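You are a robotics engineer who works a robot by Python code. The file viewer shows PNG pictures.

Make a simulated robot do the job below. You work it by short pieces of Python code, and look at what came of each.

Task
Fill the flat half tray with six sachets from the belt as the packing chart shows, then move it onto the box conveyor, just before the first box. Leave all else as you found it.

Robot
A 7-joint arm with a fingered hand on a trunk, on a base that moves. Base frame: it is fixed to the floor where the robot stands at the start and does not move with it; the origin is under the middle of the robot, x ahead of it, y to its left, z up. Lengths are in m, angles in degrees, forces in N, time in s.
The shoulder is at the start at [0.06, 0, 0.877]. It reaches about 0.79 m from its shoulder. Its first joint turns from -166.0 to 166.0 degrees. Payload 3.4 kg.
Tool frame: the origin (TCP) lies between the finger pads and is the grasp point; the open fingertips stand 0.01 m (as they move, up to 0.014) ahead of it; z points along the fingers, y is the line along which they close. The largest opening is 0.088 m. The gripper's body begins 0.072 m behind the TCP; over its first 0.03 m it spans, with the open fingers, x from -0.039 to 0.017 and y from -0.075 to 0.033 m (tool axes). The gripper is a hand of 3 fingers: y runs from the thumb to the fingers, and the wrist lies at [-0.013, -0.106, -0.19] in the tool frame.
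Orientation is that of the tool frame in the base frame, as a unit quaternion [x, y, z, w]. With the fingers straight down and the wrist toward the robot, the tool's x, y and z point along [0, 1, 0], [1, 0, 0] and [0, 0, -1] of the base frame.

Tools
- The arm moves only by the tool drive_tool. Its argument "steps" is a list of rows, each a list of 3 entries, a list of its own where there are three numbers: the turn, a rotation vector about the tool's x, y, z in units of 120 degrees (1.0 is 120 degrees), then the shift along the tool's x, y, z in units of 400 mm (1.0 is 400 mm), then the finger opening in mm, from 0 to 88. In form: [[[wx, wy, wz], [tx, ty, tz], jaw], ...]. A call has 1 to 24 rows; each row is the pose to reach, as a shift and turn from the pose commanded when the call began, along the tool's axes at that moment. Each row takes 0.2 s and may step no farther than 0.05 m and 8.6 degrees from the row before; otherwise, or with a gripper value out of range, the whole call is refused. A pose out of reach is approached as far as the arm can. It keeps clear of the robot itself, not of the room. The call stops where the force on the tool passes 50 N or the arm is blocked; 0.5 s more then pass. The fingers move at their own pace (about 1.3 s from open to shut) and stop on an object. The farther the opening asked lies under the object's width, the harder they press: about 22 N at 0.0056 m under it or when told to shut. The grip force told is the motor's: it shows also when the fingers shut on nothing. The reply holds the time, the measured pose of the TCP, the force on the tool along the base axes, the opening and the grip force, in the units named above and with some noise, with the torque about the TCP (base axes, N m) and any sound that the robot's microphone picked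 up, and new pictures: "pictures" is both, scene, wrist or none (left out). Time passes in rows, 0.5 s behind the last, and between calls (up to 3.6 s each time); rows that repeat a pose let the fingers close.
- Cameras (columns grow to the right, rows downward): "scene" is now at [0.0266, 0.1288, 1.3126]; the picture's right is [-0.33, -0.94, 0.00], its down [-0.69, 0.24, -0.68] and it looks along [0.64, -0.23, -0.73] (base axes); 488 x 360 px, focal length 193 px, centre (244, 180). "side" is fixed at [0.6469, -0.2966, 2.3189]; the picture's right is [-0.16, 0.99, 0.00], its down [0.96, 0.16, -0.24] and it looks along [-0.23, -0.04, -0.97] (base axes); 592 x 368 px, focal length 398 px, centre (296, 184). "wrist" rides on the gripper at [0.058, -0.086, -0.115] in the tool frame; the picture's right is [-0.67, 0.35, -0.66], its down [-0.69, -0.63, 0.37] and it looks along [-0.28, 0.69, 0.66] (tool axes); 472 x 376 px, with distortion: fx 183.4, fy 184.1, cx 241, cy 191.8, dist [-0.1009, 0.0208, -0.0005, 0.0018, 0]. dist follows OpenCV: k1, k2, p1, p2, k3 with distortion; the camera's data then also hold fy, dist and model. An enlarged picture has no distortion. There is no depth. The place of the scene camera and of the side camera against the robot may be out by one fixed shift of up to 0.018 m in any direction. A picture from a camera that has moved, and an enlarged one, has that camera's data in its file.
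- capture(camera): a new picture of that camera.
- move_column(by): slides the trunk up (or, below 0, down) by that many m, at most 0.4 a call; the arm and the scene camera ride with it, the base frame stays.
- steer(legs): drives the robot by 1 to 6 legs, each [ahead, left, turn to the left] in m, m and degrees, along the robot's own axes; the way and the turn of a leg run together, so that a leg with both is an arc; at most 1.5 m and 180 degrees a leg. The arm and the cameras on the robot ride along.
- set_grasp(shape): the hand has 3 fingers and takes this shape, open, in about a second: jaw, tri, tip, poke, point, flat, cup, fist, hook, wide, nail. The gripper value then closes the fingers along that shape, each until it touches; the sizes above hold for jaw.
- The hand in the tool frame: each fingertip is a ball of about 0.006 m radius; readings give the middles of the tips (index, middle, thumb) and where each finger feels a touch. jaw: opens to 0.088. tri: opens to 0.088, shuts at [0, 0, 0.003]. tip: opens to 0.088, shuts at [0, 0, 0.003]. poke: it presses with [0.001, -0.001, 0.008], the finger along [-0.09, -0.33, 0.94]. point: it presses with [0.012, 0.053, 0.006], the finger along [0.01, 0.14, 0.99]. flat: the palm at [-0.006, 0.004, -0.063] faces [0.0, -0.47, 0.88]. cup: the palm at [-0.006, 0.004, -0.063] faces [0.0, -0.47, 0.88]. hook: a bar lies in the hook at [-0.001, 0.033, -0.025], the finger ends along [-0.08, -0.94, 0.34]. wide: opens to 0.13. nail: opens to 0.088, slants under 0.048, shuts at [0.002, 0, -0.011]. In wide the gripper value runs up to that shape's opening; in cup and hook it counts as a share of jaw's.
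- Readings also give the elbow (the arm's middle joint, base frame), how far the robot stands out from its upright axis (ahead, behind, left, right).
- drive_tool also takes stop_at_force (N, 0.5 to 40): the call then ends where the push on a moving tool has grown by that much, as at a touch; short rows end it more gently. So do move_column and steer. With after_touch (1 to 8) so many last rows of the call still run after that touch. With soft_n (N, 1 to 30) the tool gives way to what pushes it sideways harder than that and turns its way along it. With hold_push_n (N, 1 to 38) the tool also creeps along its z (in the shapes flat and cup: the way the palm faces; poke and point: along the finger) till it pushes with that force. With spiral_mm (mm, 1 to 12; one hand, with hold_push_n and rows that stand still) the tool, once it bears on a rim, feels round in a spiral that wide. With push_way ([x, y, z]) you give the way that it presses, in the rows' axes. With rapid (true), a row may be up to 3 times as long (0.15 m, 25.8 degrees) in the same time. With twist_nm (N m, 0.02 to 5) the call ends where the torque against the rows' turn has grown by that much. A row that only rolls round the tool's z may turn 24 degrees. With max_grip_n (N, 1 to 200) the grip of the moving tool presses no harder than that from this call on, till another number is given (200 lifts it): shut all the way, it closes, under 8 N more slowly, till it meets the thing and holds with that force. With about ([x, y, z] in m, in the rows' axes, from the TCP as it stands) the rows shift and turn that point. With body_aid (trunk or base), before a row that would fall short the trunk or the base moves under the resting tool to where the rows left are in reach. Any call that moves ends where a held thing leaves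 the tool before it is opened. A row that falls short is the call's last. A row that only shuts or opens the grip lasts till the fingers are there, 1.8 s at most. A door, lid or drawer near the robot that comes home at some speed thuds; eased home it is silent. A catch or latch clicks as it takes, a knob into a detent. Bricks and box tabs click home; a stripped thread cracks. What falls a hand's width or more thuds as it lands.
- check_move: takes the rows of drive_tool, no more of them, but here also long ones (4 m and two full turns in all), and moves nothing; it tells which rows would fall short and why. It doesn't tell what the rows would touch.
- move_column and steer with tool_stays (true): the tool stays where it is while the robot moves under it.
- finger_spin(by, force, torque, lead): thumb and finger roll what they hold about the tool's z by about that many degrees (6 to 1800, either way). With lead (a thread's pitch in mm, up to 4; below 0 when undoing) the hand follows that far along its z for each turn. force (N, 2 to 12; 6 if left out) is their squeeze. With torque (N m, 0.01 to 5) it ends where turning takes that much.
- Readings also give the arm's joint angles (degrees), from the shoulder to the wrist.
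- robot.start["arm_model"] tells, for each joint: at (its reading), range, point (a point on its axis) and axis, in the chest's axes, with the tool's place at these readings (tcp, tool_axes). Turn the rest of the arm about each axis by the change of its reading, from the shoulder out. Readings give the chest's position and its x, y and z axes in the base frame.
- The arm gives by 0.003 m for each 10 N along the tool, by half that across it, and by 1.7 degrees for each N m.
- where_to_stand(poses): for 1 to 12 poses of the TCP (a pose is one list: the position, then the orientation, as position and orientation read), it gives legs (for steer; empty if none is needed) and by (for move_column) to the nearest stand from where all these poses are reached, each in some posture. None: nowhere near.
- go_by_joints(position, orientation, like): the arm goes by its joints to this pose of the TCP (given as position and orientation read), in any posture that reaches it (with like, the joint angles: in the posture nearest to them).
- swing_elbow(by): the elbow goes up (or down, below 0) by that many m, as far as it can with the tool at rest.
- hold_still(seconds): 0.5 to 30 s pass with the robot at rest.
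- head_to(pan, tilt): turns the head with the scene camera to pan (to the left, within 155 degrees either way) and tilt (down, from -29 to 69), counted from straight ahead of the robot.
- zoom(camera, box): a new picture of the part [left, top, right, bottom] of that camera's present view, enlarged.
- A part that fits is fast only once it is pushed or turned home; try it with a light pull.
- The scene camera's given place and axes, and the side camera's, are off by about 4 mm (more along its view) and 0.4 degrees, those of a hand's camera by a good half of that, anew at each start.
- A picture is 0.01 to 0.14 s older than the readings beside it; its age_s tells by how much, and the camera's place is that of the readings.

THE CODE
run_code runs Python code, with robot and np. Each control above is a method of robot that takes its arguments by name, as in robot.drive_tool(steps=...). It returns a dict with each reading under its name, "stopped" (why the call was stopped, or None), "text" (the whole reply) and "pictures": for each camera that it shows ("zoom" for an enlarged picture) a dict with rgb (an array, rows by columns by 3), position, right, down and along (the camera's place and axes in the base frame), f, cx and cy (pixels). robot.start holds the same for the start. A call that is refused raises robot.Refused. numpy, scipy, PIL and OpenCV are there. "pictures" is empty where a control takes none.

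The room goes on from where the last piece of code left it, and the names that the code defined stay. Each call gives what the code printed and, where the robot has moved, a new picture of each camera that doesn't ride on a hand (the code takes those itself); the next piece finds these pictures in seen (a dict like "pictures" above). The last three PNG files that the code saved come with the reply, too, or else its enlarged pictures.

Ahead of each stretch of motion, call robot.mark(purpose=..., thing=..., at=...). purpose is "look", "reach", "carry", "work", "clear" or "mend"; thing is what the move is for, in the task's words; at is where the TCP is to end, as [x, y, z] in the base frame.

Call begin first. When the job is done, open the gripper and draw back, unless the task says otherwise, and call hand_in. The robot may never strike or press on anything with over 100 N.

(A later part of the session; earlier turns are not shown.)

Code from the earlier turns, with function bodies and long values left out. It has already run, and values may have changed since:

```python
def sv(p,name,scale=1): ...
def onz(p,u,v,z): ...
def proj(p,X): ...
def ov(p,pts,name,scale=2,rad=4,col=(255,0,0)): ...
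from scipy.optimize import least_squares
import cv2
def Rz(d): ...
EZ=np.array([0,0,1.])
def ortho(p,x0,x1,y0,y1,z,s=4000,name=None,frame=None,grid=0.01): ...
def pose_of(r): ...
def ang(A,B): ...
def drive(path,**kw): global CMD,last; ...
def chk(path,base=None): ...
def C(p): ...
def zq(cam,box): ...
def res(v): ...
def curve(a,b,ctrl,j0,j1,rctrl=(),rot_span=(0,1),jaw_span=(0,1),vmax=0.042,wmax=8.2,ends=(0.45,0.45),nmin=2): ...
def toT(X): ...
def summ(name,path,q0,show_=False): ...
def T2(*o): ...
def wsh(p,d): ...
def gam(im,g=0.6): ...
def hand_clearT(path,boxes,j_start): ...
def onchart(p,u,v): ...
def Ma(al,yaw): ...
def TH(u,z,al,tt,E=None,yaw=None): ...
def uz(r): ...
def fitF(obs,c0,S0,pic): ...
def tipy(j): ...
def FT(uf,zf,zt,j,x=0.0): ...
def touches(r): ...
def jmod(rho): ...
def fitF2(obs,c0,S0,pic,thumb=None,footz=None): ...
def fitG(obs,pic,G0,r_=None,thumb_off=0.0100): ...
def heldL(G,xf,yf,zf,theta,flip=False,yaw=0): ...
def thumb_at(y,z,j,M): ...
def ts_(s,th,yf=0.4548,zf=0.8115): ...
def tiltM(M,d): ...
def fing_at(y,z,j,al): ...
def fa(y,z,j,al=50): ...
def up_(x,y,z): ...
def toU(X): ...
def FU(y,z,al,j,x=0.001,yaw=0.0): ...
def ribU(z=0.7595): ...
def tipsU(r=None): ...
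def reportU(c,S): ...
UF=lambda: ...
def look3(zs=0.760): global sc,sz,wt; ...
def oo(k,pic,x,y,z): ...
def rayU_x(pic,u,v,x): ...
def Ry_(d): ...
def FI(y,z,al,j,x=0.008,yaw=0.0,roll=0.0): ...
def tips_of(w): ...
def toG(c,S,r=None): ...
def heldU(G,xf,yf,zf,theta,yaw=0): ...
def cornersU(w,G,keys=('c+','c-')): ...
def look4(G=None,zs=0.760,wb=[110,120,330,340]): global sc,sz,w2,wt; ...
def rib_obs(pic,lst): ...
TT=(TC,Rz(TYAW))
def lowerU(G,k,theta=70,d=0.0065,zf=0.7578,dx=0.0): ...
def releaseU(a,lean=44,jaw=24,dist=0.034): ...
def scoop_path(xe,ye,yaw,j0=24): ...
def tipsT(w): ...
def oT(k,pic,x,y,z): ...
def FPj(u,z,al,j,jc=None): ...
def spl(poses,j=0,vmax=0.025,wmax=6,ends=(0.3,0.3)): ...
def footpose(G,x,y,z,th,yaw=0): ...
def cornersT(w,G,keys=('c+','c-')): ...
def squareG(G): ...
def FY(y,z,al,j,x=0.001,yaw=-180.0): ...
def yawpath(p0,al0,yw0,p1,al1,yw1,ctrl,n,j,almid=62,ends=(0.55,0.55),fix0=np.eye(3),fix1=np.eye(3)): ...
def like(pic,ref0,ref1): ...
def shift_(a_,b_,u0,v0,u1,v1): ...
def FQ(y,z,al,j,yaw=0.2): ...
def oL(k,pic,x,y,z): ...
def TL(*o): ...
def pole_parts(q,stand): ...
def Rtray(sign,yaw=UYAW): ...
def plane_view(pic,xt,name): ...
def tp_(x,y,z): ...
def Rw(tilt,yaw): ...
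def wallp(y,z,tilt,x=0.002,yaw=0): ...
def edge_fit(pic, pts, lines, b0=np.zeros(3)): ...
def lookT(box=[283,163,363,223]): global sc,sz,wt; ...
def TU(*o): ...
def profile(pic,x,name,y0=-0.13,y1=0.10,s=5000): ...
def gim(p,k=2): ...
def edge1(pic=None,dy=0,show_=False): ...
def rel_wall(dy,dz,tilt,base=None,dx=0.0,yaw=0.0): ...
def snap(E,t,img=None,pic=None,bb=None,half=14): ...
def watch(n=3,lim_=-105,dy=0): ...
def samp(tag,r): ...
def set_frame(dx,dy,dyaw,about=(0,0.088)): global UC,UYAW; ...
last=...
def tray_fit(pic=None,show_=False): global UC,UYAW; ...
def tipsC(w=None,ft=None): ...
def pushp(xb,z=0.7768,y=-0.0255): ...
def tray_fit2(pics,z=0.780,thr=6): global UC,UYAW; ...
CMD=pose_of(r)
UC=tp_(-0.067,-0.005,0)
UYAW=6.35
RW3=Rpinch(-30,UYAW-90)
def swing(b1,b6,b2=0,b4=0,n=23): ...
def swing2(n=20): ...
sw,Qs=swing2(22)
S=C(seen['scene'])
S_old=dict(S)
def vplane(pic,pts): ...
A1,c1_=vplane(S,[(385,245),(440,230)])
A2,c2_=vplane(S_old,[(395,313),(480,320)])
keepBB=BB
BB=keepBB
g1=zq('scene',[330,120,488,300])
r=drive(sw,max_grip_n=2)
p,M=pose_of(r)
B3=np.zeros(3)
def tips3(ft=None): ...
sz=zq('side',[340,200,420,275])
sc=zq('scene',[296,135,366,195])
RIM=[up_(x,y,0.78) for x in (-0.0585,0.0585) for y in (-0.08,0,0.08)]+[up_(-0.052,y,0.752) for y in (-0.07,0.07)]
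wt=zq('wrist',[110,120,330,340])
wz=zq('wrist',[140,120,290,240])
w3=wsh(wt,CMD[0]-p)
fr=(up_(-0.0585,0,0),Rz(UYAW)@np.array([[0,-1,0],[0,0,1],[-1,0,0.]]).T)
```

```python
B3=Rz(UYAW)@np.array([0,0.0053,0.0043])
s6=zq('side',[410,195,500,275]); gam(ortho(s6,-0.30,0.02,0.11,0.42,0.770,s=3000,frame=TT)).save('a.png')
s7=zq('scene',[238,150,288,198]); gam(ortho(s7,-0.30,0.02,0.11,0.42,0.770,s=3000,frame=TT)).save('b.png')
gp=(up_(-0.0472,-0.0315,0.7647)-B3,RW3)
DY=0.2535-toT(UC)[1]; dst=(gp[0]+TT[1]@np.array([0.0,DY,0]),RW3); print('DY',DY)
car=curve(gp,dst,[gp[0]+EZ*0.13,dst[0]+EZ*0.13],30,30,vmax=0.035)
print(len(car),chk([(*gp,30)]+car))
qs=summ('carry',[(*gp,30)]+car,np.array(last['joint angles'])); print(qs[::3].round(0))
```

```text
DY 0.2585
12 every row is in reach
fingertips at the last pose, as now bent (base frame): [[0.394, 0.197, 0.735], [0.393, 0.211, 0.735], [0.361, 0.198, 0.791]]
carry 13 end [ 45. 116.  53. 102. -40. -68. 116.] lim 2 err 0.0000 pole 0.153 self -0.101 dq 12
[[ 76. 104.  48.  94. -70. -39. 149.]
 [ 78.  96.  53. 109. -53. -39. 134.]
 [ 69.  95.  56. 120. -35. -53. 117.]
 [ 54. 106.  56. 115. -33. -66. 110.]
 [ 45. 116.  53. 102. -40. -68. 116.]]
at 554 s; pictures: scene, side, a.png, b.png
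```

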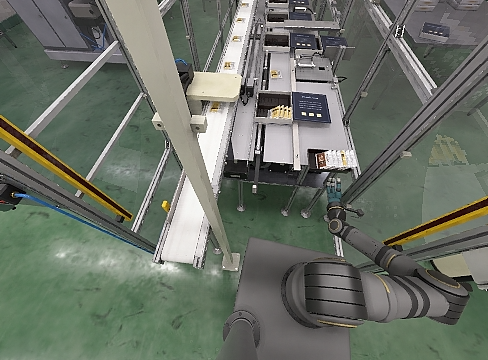

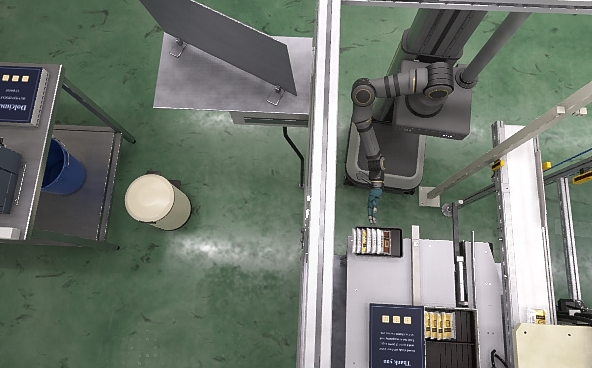

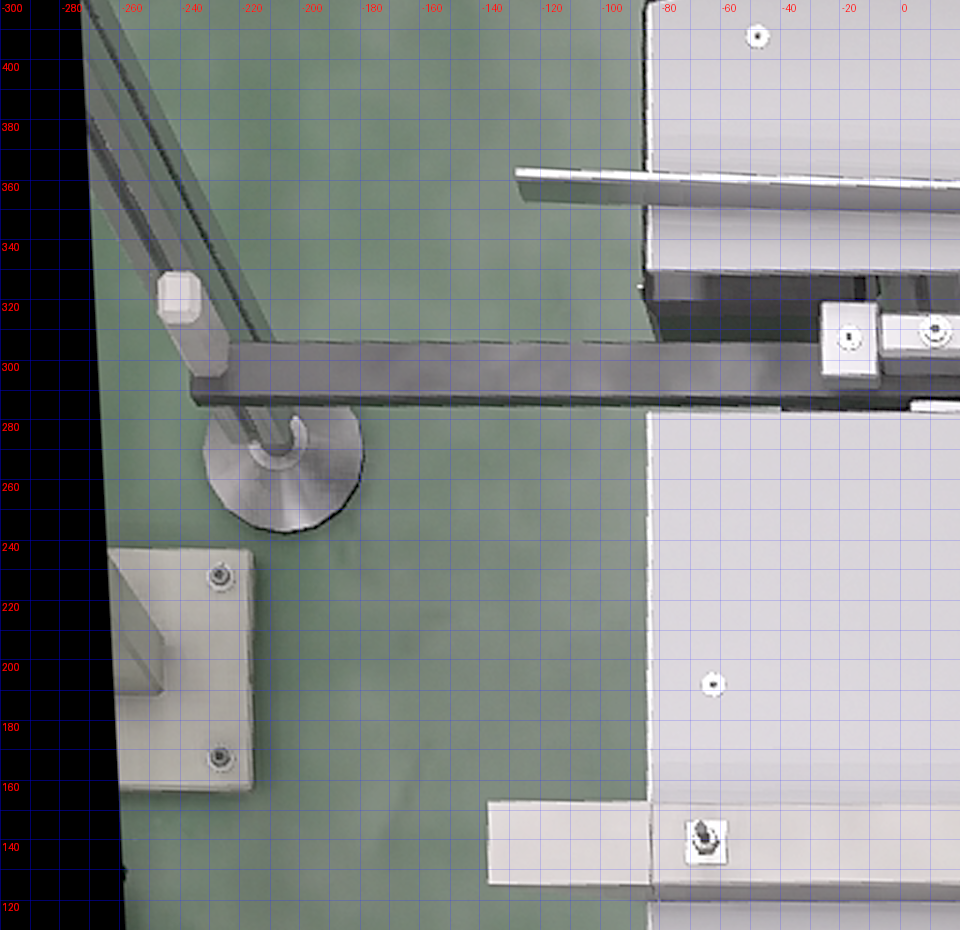

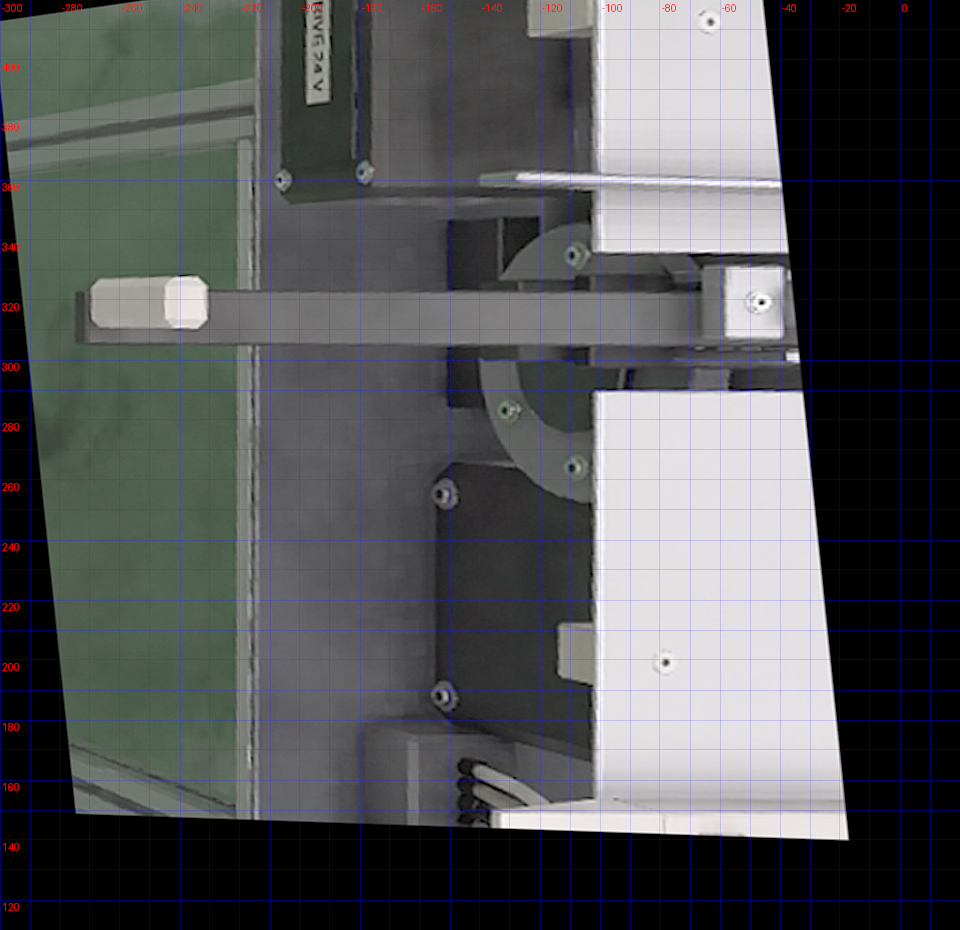

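```python
ex=Rz(UYAW)@np.array([1.,0,0])
path=curve(CMD,gp,[gp[0]-ex*0.035],54,45,vmax=0.016,ends=(0.5,0.3),jaw_span=(0,0.5))
r=drive(path,max_grip_n=3)
print(touches(r),r['fingertips'],[(toU(t)*1000).round(1) for t in tips3()])
def look3(ref=None):
    global sz,sc,wt,w3
    p,M=pose_of(last); c_=toT(CMD[0]+B3)
    wt=zq('wrist',[120,110,330,300]); w3=wsh(wt,CMD[0]+B3-p)
    fr=(up_(-0.0585,0,0),Rz(UYAW)@np.array([[0,-1,0],[0,0,1],[-1,0,0.]]).T); zc=c_[2]-0.7647
    gam(ortho(w3,-0.04,0.125,0.725+zc,0.815+zc,0.0,s=7000,frame=fr,grid=0.005)).save('c.png')
    u,v=proj(C(seen['side']),up_(0,0,0.78+zc)); sz=zq('side',[int(u-44),int(v-30),int(u+44),int(v+25)])
    gam(ortho(sz,-0.09,0.07,-0.125,0.11,0.780+zc,s=4000,frame=UF())).save('a.png')
    u,v=proj(C(seen['scene']),up_(-0.01,0,0.78+zc)); sc=zq('scene',[int(u-30),int(v-22),int(u+30),int(v+22)]); sv(sc,'b.png',2)
look3()
```

```text
{'time_s': 555.6, 'position': [0.4057, -0.0572, 0.7599], 'orientation': [-0.371, 0.335, -0.576, 0.647], 'ft_force': [0.0, -0.1, 0.3], 'gripper_width': 0.0444, 'grasp_force': 0.3, 'joint angles': [75.4, 103.4, 48.0, 93.6, -70.0, -39.2, 149.9], 'stopped': None}
[None, None, None] [[0.0048, 0.0279, 0.0025], [-0.0084, 0.029, 0.003], [0.0, -0.0282, 0.0017]] [array([-31.1, -36.3, 741.8]), array([-30.1, -23.1, 741.1]), array([-59.8, -31.5, 790. ])]
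at 556 s; pictures: scene, side, c.png, a.png, b.png
```

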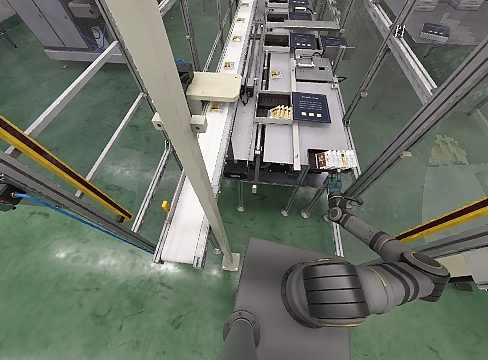

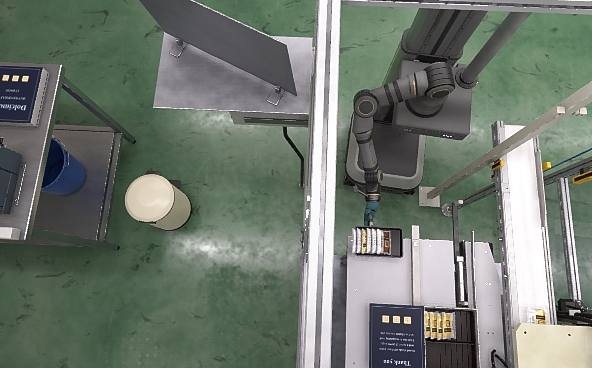

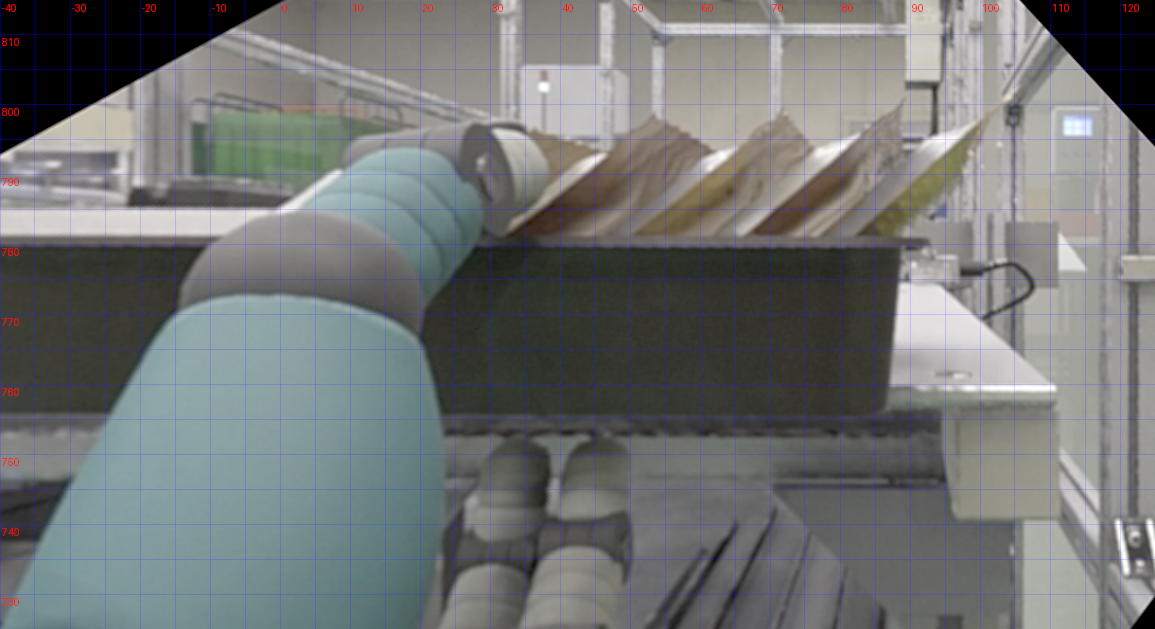

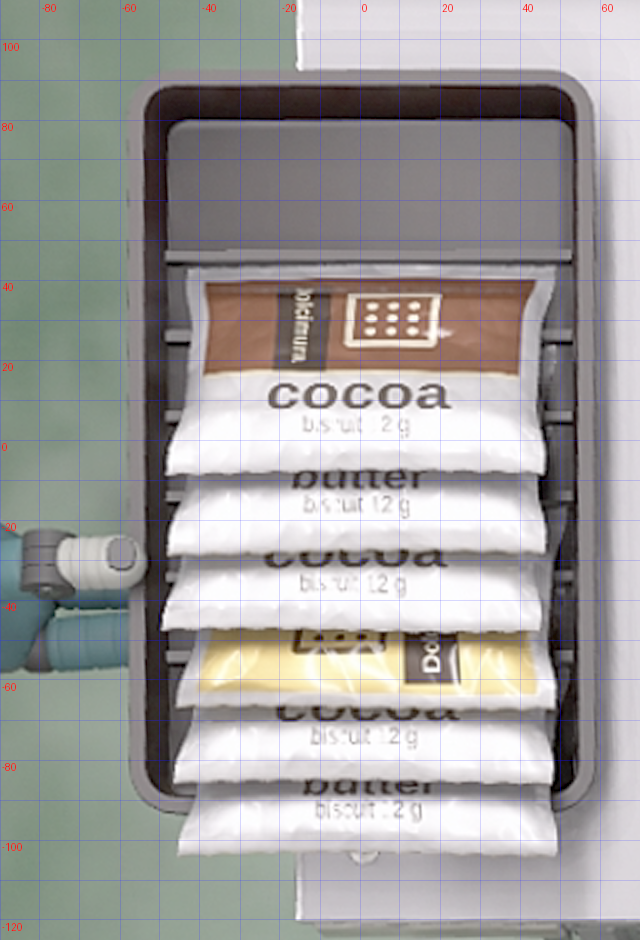

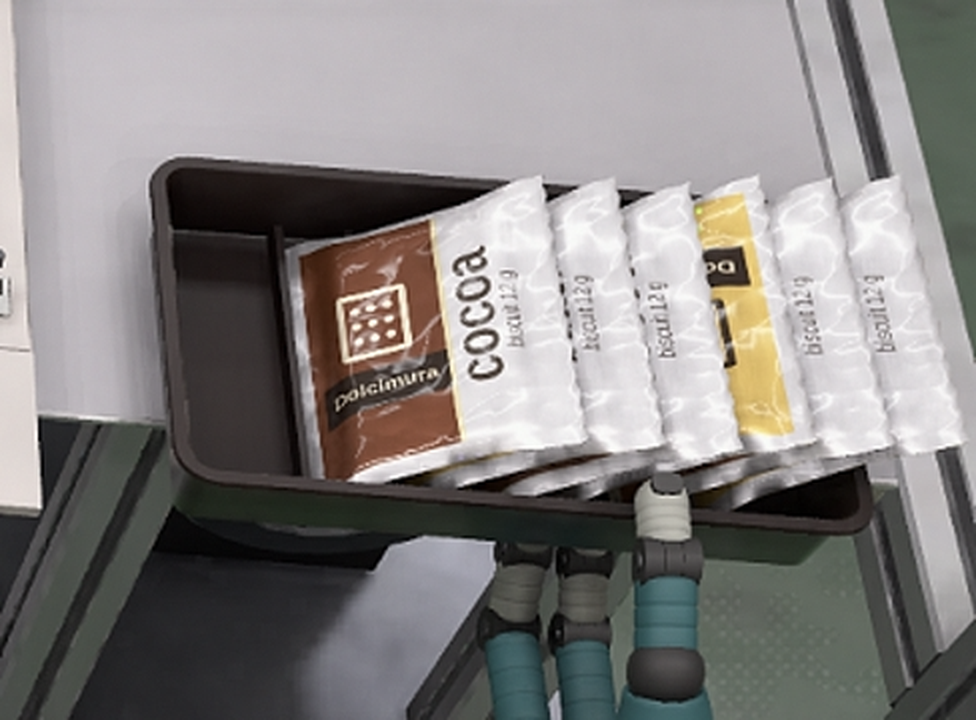

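```python
B3=Rz(UYAW)@np.array([0,0.0046,0.0024]); gp=(up_(-0.0474,-0.0315,0.7647)-B3,RW3)
robot.mark(purpose='carry',thing='half tray onto the box conveyor',at=(gp[0]+TT[1]@np.array([0,DY,0])).tolist())
r=drive([(*gp,45),(*gp,30),(gp[0]+EZ*0.002,RW3,30),(gp[0]+EZ*0.005,RW3,30)],max_grip_n=5)
print(touches(r),r['fingertips'],[(toU(t)*1000).round(1) for t in tips3()],r['ft_torque'])
look3(); print(edge1(sz))
```

```text
{'time_s': 557.4, 'position': [0.404, -0.0581, 0.7663], 'orientation': [-0.371, 0.336, -0.577, 0.646], 'ft_force': [-1.0, -0.9, -0.8], 'gripper_width': 0.0297, 'grasp_force': 3.4, 'joint angles': [76.1, 102.2, 48.3, 95.4, -68.6, -38.8, 148.7], 'stopped': None}
[[0.0056, 0.0155, 0.0052], [-0.0096, 0.0179, 0.0051], [0.0005, -0.0169, -0.0018]] [[0.0048, 0.0206, 0.0021], [-0.0087, 0.0209, 0.0033], [0.0002, -0.0217, 0.0013]] [array([-35.3, -36.3, 752.9]), array([-34.1, -22.8, 753.3]), array([-57.1, -31.7, 789.1])] [-0.01, 0.04, 0.01]
(-106.6, 150)
at 557 s; pictures: scene, side, c.png, a.png, b.png
```

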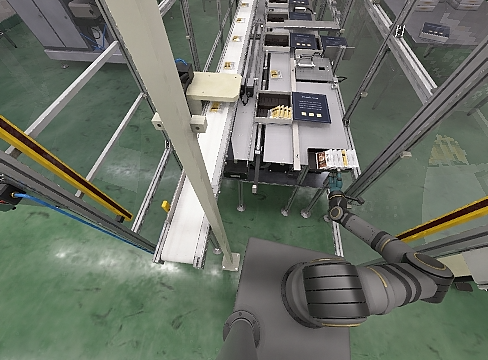

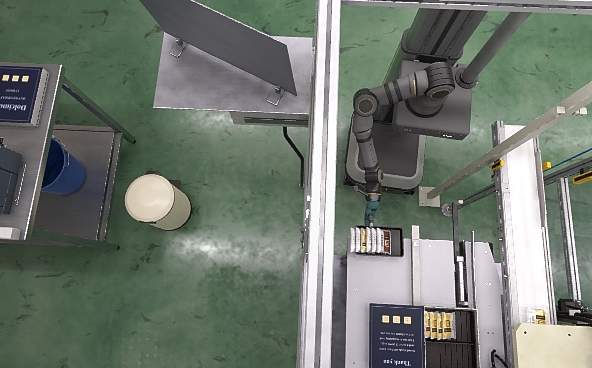

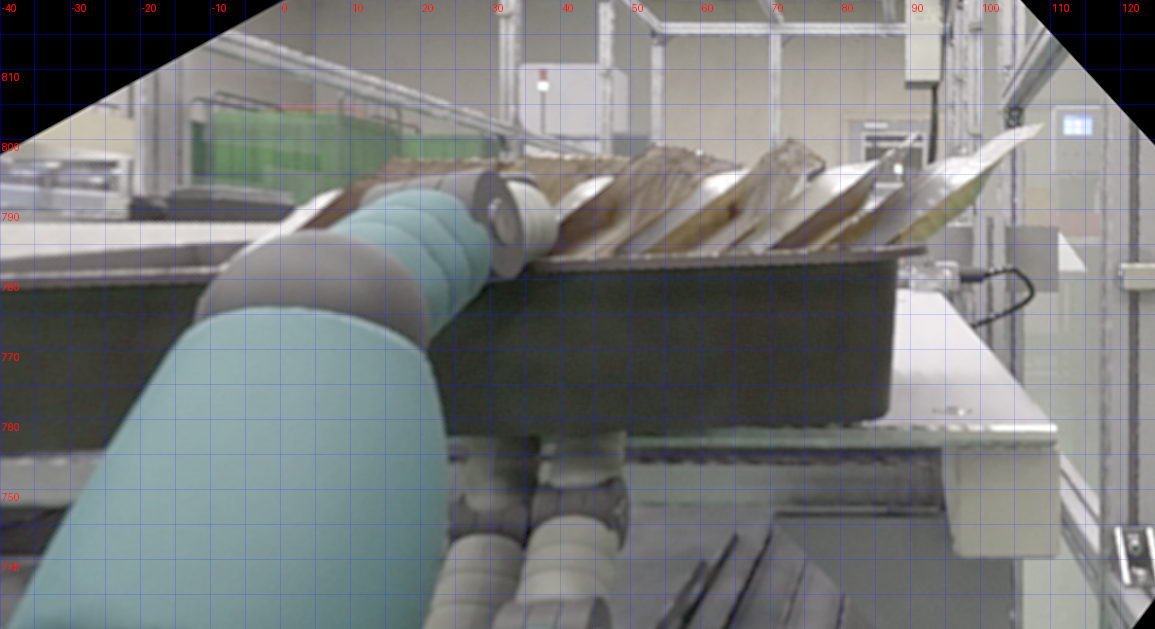

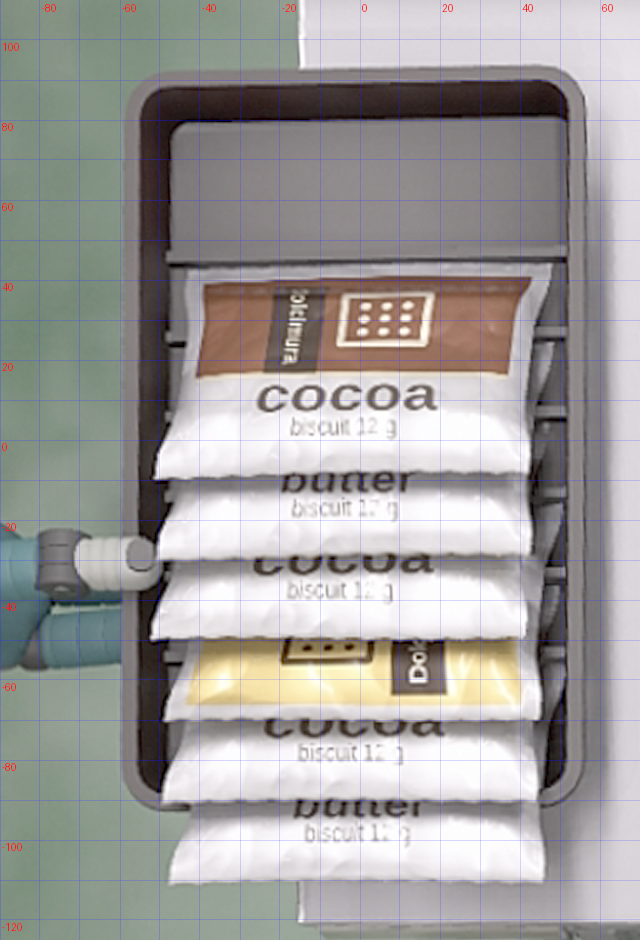

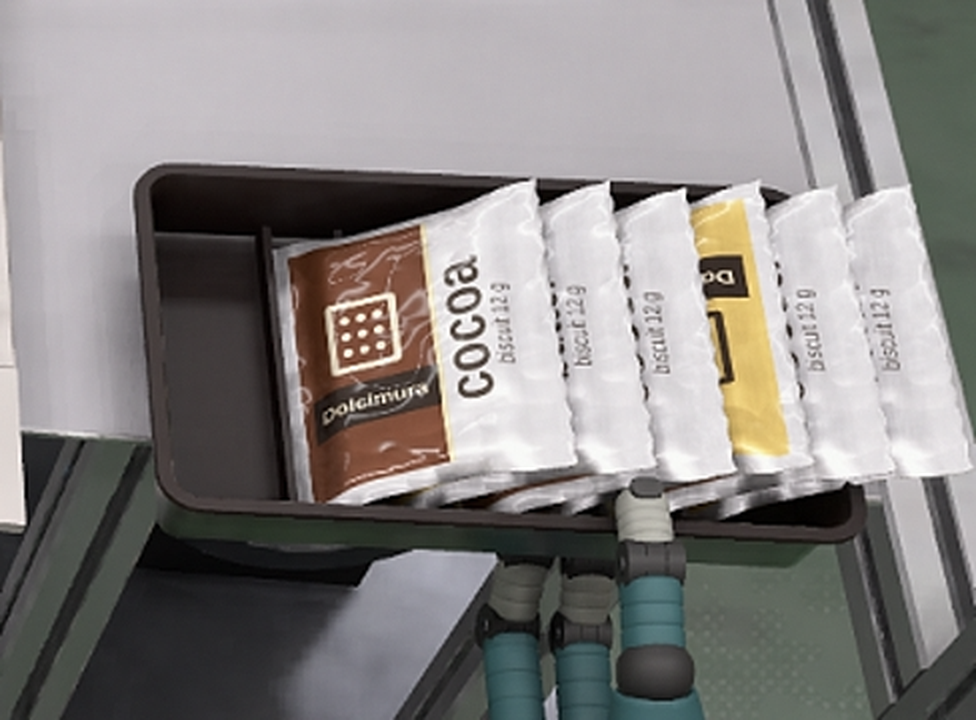

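```python
e0=edge1()[0]; print(e0)
r=robot.hold_still(seconds=0.5); last=r; e1=samp('hold',r)
if e1>e0-1.6 and e1>-109.5:
    r=robot.hold_still(seconds=0.5); last=r; e1=samp('hold',r)
look3()
if e1<-109.5:
    robot.mark(purpose='mend',thing='half tray: set it down, sachet 1 dips',at=gp[0].tolist())
    r=drive([(gp[0]+EZ*0.0005,RW3,30),(gp[0]+EZ*0.0005,RW3,45)]); samp('open',r)
```

```text
-106.6
   >> hold 557.9 (-102.1, 117) 2.8 [0.27, 0.2, -1.04] [-0.01, 0.05, 0.01]
   >> hold 558.4 (-117.6, 117) 1.3 [0.16, 0.09, -0.71] [-0.02, 0.05, -0.01]
{'time_s': 559.7, 'position': [0.4035, -0.0566, 0.7628], 'orientation': [-0.371, 0.335, -0.576, 0.647], 'ft_force': [0.0, -0.2, -0.6], 'gripper_width': 0.0439, 'grasp_force': 0.0, 'joint angles': [75.8, 102.9, 48.0, 94.6, -69.2, -39.2, 149.1], 'stopped': None}
   >> open 559.7 (-117.6, 127) 0.0 None [0.02, 0.02, 0.0]
at 560 s; pictures: scene, side, c.png, a.png, b.png
```

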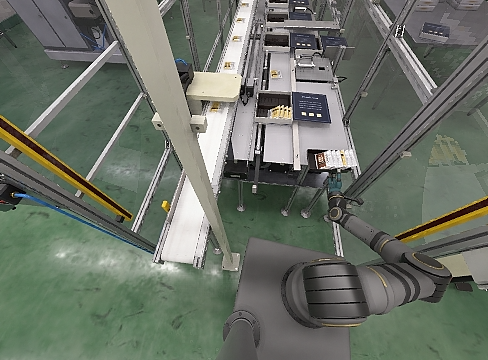

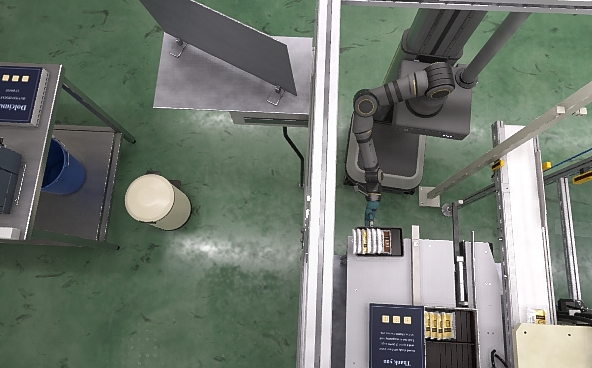

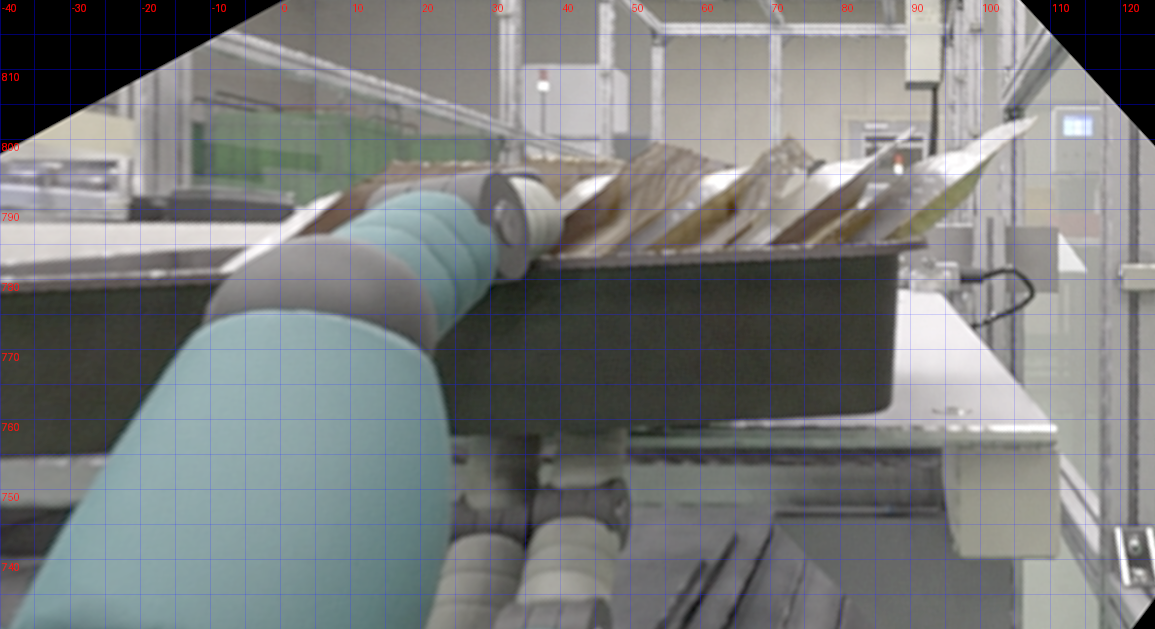

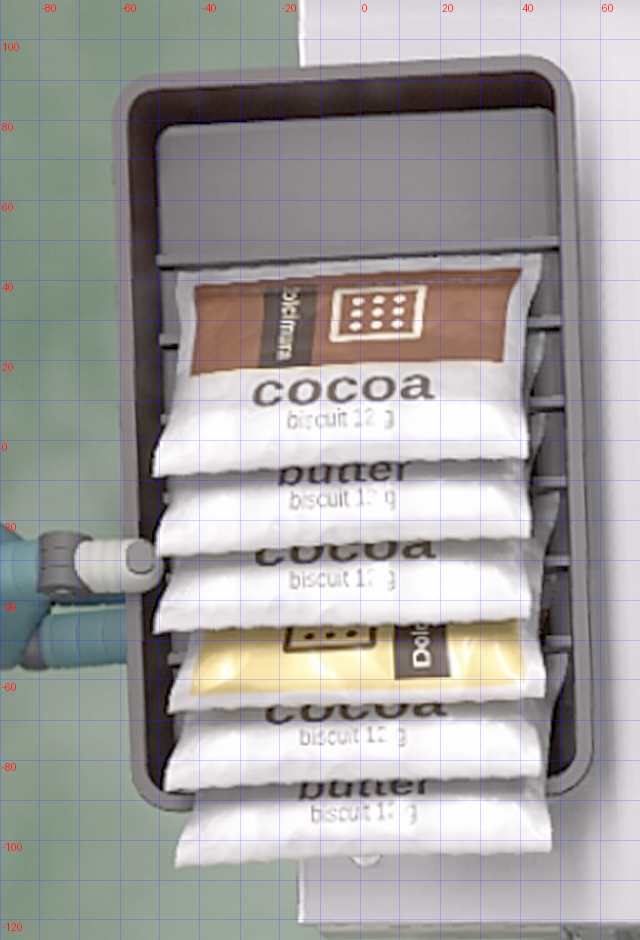

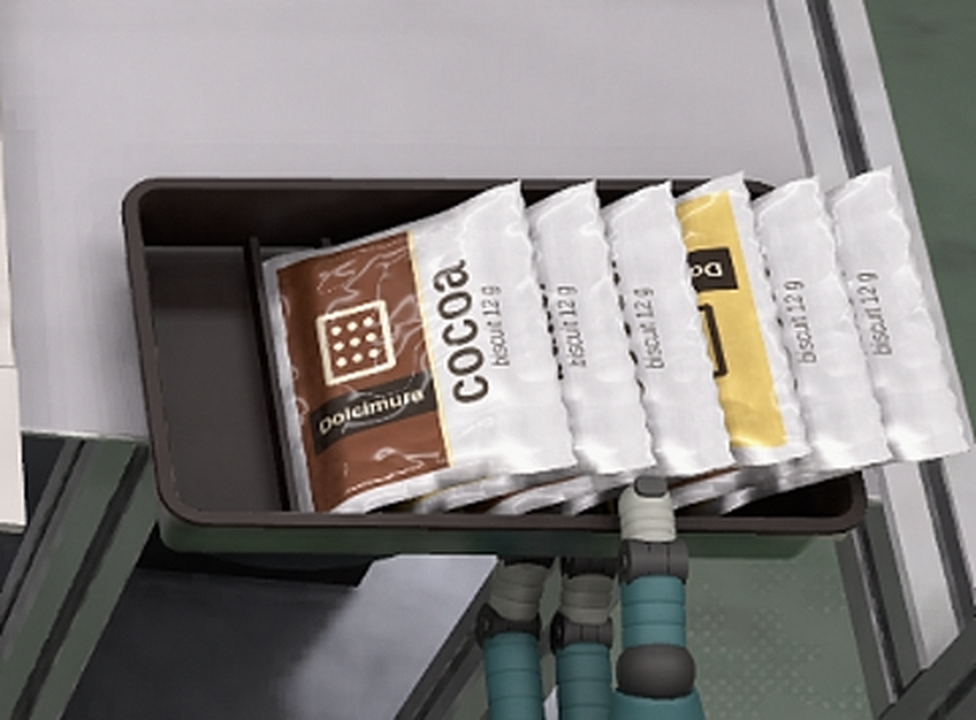

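```python
held=(sz,sc,w3)
def rim_fit(pic,z,x0=None):
    """outer edge of the dark wall-top (inner flange edge) is the sharpest line: fit inner edges n/f/p"""
    global UC,UYAW
    for it in range(3):
        s=4000; im=cv2.GaussianBlur(np.array(ortho(pic,-0.075,0.075,-0.105,0.105,z,s=s,frame=UF(),grid=0)).astype('f4').mean(2),(0,0),1.0); A=[];B=[]
        def scan(P0,n):
            t=np.arange(-0.004,0.004,0.00025); P=np.array(P0)+t[:,None]*np.array(n)
            v=cv2.remap(im,((P[:,0]+0.075)*s-.5).astype('f4')[None],((0.105-P[:,1])*s-.5).astype('f4')[None],cv2.INTER_LINEAR)[0]
            g=np.gradient(v); i=np.argmax(g); return t[i],g[i],v[max(0,i-5)]
        for sx in (-1,1):
            for y in np.arange(-0.07,0.079,0.004):
                t,g,d=scan((sx*0.0543,y),(sx,0))
                if g>3 and d<45: A.append([sx,0,-sx*y]); B.append(t)
        for x in np.arange(-0.042,0.043,0.004):
            t,g,d=scan((x,0.0892),(0,1))
            if g>3 and d<45: A.append([0,1,x]); B.append(t)
        A=np.array(A,float);B=np.array(B)
        v=least_squares(lambda v:np.r_[(A@v-B)/0.0004,v[:2]/0.02],np.zeros(3),loss='cauchy').x
        UC=UC+Rz(UYAW)@[v[0],v[1],0]; UYAW+=np.degrees(v[2])
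    print('tray T',(toT(UC)[:2]*1000).round(1),'yaw',round(UYAW,2),'n',len(B),int(A[:,1].sum()),'med res',np.median(np.abs(A@v-B)).round(5))
UC0,UYAW0=UC.copy(),UYAW
sz=zq('side',[335,215,425,270]); UYAW+=2; rim_fit(sz,0.7793)
look3(); print([(toU(t)*1000).round(1) for t in tips3()])
```

```text
tray T [-66.9  -3.4] yaw 8.63 n 86 12 med res 1e-05
[array([-30.7, -37.2, 741.8]), array([-30.9, -22.7, 741.9]), array([-60.4, -30.4, 792.2])]
at 560 s; pictures: c.png, a.png, b.png
```

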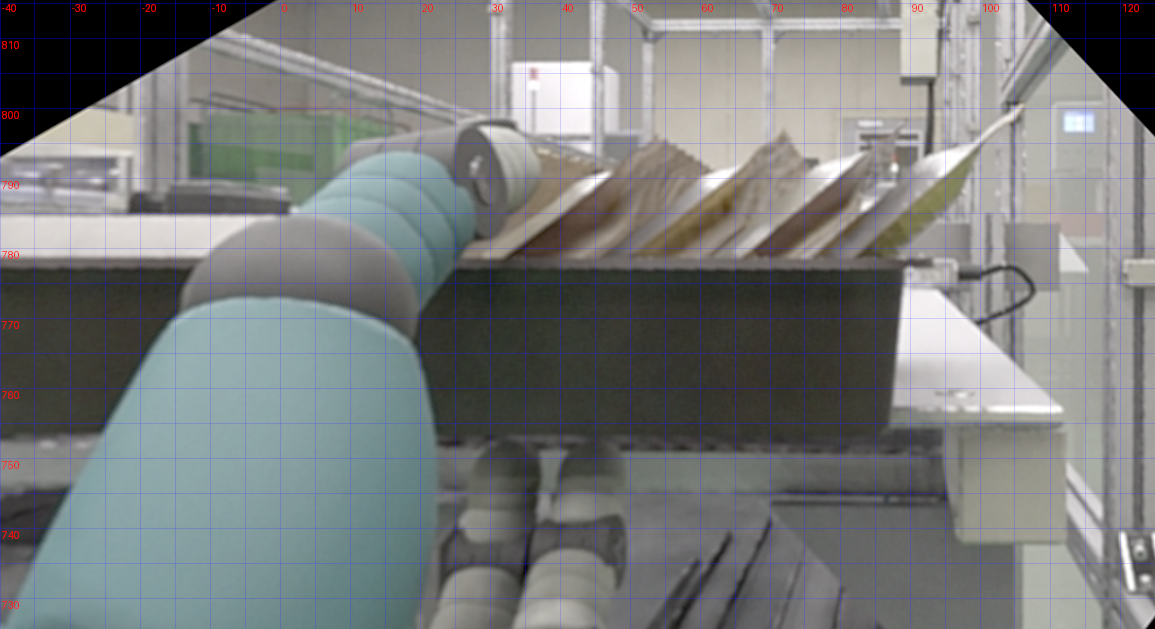

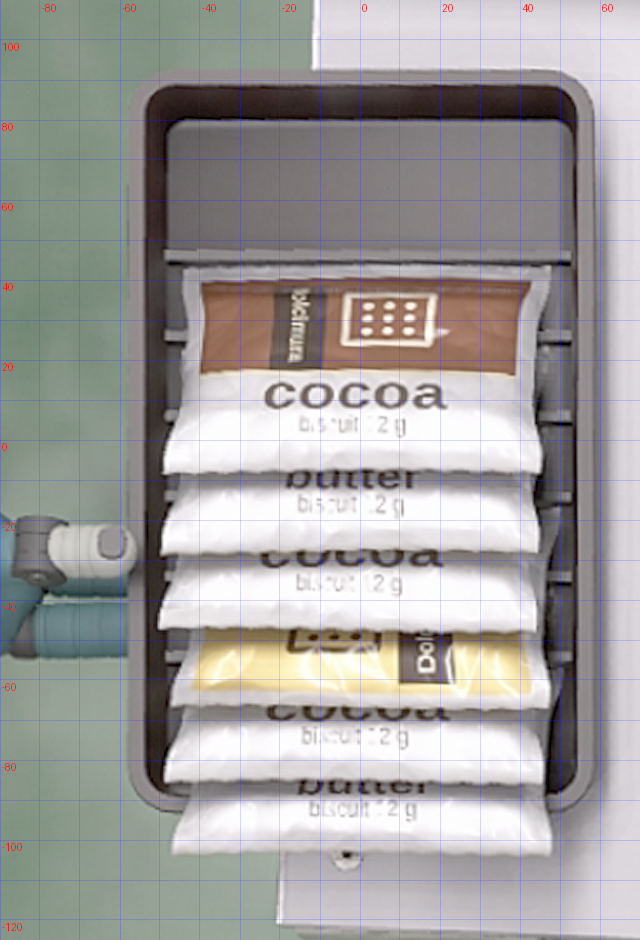

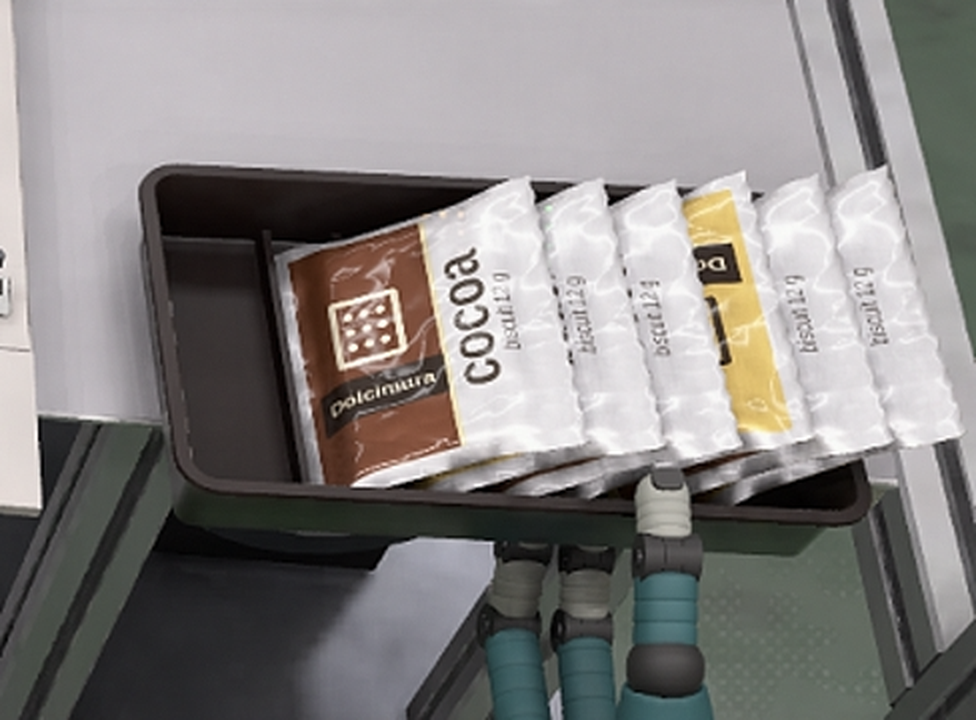

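```python
def pitch_meas(w,zc,uc=None,uy=None):
    """slope of the near wall's top (under the flange) and its height at the thumb, from the wrist picture"""
    uc=UC if uc is None else uc; uy=UYAW if uy is None else uy
    fr=(uc+Rz(uy)@np.array([-0.0585,0,0]),Rz(uy)@np.array([[0,-1,0],[0,0,1],[-1,0,0.]]).T); s=5000
    im=cv2.GaussianBlur(np.array(ortho(w,-0.045,0.085,0.755+zc,0.800+zc,0.0,s=s,frame=fr,grid=0)).astype('f4').mean(2),(0,0),1.0)
    ys=[];zs=[]
    for yy in list(np.arange(-0.040,-0.019,0.002))+list(np.arange(0.044,0.082,0.002)):
        col=im[:,int((yy+0.045)*s)]; i0=int((0.800-0.768)*s); base=np.median(col[i0-8:i0+8]); i=i0
        while i>0 and col[i]<base+14: i-=1
        ys.append(-yy); zs.append(0.800+zc-i/s)
    ys=np.array(ys); zs=np.array(zs); v=least_squares(lambda v:(v[0]+v[1]*(ys+0.028)-zs)/0.0003,[np.median(zs),0],loss='cauchy').x
    return round(float(-np.degrees(v[1])),2),round(float(v[0]),4),round(float(np.median(np.abs(v[0]+v[1]*(ys+0.028)-zs))),5)
print('held',pitch_meas(held[2],0.005,UC0,UYAW0),'down',pitch_meas(w3,0.0005))
keep=(UC.copy(),UYAW); rim_fit(held[0],0.786); UC,UYAW=keep
```

```text
held (2.35, 0.7814, 5e-05) down (-0.15, 0.7772, 8e-05)
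tray T [-68.7  -4.7] yaw 7.97 n 67 14 med res 0.00023
at 560 s; pictures: none, as the robot has not moved
```

```python
gp=(up_(-0.0474,-0.0265,0.7645)-B3,RW3); JW=30.5
robot.mark(purpose='carry',thing='half tray onto the box conveyor',at=(gp[0]+TT[1]@np.array([0,0.2535-toT(UC)[1],0])).tolist())
r=drive([(*gp,45),(*gp,JW),(gp[0]+EZ*0.002,RW3,JW),(gp[0]+EZ*0.008,RW3,JW),(gp[0]+EZ*0.015,RW3,JW)],max_grip_n=5)
print(touches(r),r['fingertips'],r['ft_torque'])
look3(); print('pitch',pitch_meas(w3,0.015)); rim_fit(sz,0.7793+0.016)
```

```text
{'time_s': 561.9, 'position': [0.404, -0.0516, 0.7762], 'orientation': [-0.371, 0.338, -0.576, 0.645], 'ft_force': [0.0, -0.4, -1.8], 'gripper_width': 0.029, 'grasp_force': 1.3, 'joint angles': [76.5, 101.0, 49.0, 97.8, -65.9, -38.7, 146.3], 'stopped': None}
[[0.0047, 0.015, 0.006], [-0.0088, 0.0168, 0.0051], [0.0005, -0.0178, -0.0023]] [[0.0044, 0.0208, 0.0038], [-0.0088, 0.0208, 0.0025], [0.0001, -0.021, 0.0035]] [-0.04, 0.03, -0.03]
pitch (1.36, 0.7911, 6e-05)
tray T [-69.5  -2.4] yaw 9.72 n 79 22 med res 0.00033
at 562 s; pictures: scene, side, c.png, a.png, b.png
```

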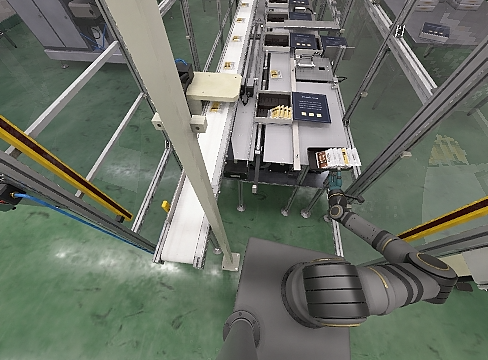

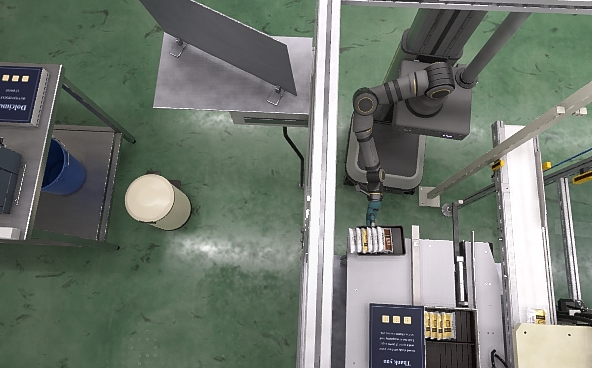

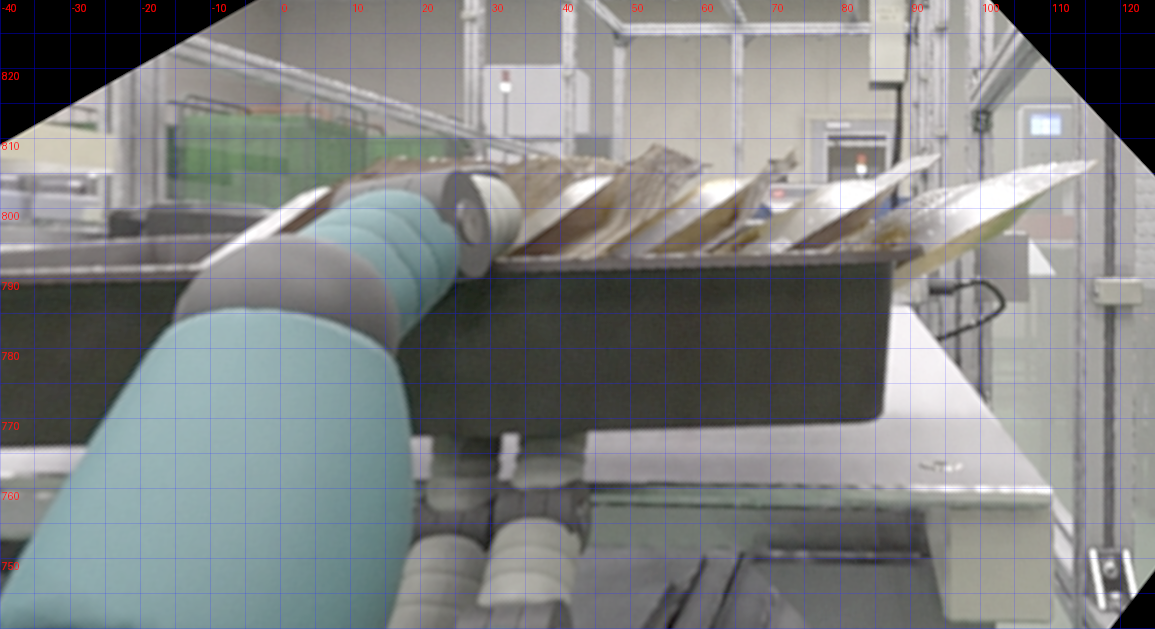

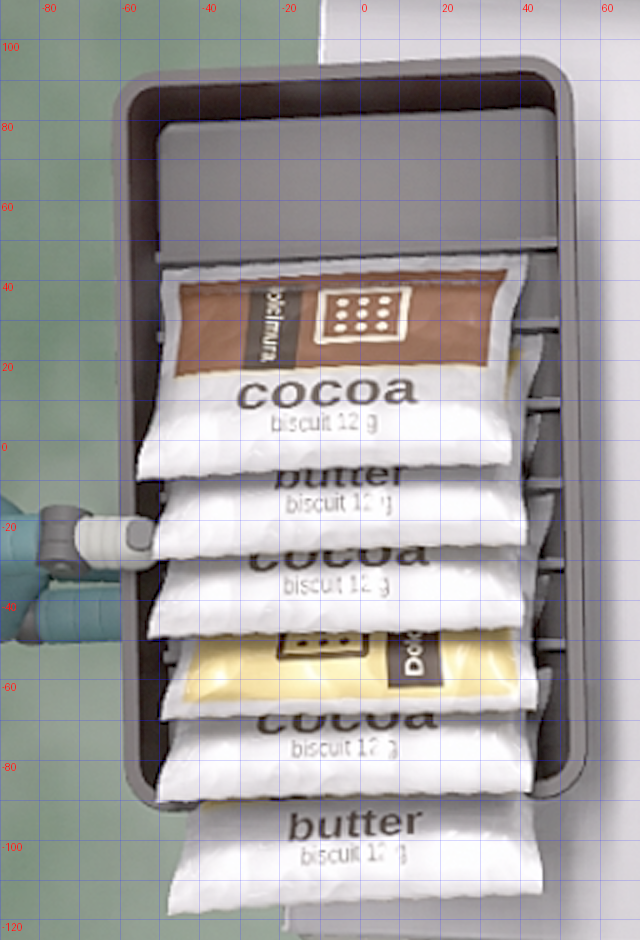

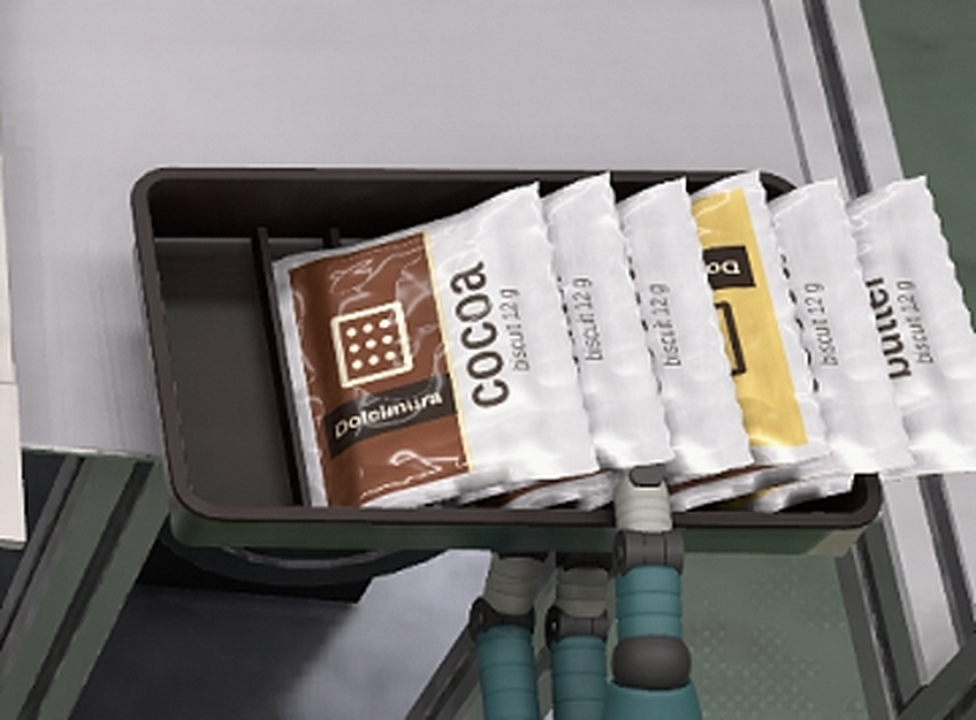

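```python
prev=(sz,sc,w3)
r=robot.hold_still(seconds=0.5); last=r; print(r['time_s'],r['grasp_force'],r.get('mean force'),r['ft_torque'],touches(r),r['fingertips'])
look3(); print('pitch',pitch_meas(w3,0.015)); rim_fit(sz,0.7793+0.016)
```

```text
562.4 0.2 [-0.34, -0.19, -0.76] [-0.01, 0.06, -0.02] [[0.0048, 0.0181, 0.0059], [-0.009, 0.0176, 0.0062], [0.0004, -0.0185, -0.0008]] [[0.0055, 0.0207, 0.004], [-0.0099, 0.0228, 0.0036], [-0.0002, -0.0235, 0.0026]]
pitch (-1.97, 0.793, 5e-05)
tray T [-66.   -4.5] yaw 7.29 n 84 8 med res 2e-05
at 562 s; pictures: scene, side, c.png, a.png, b.png
```

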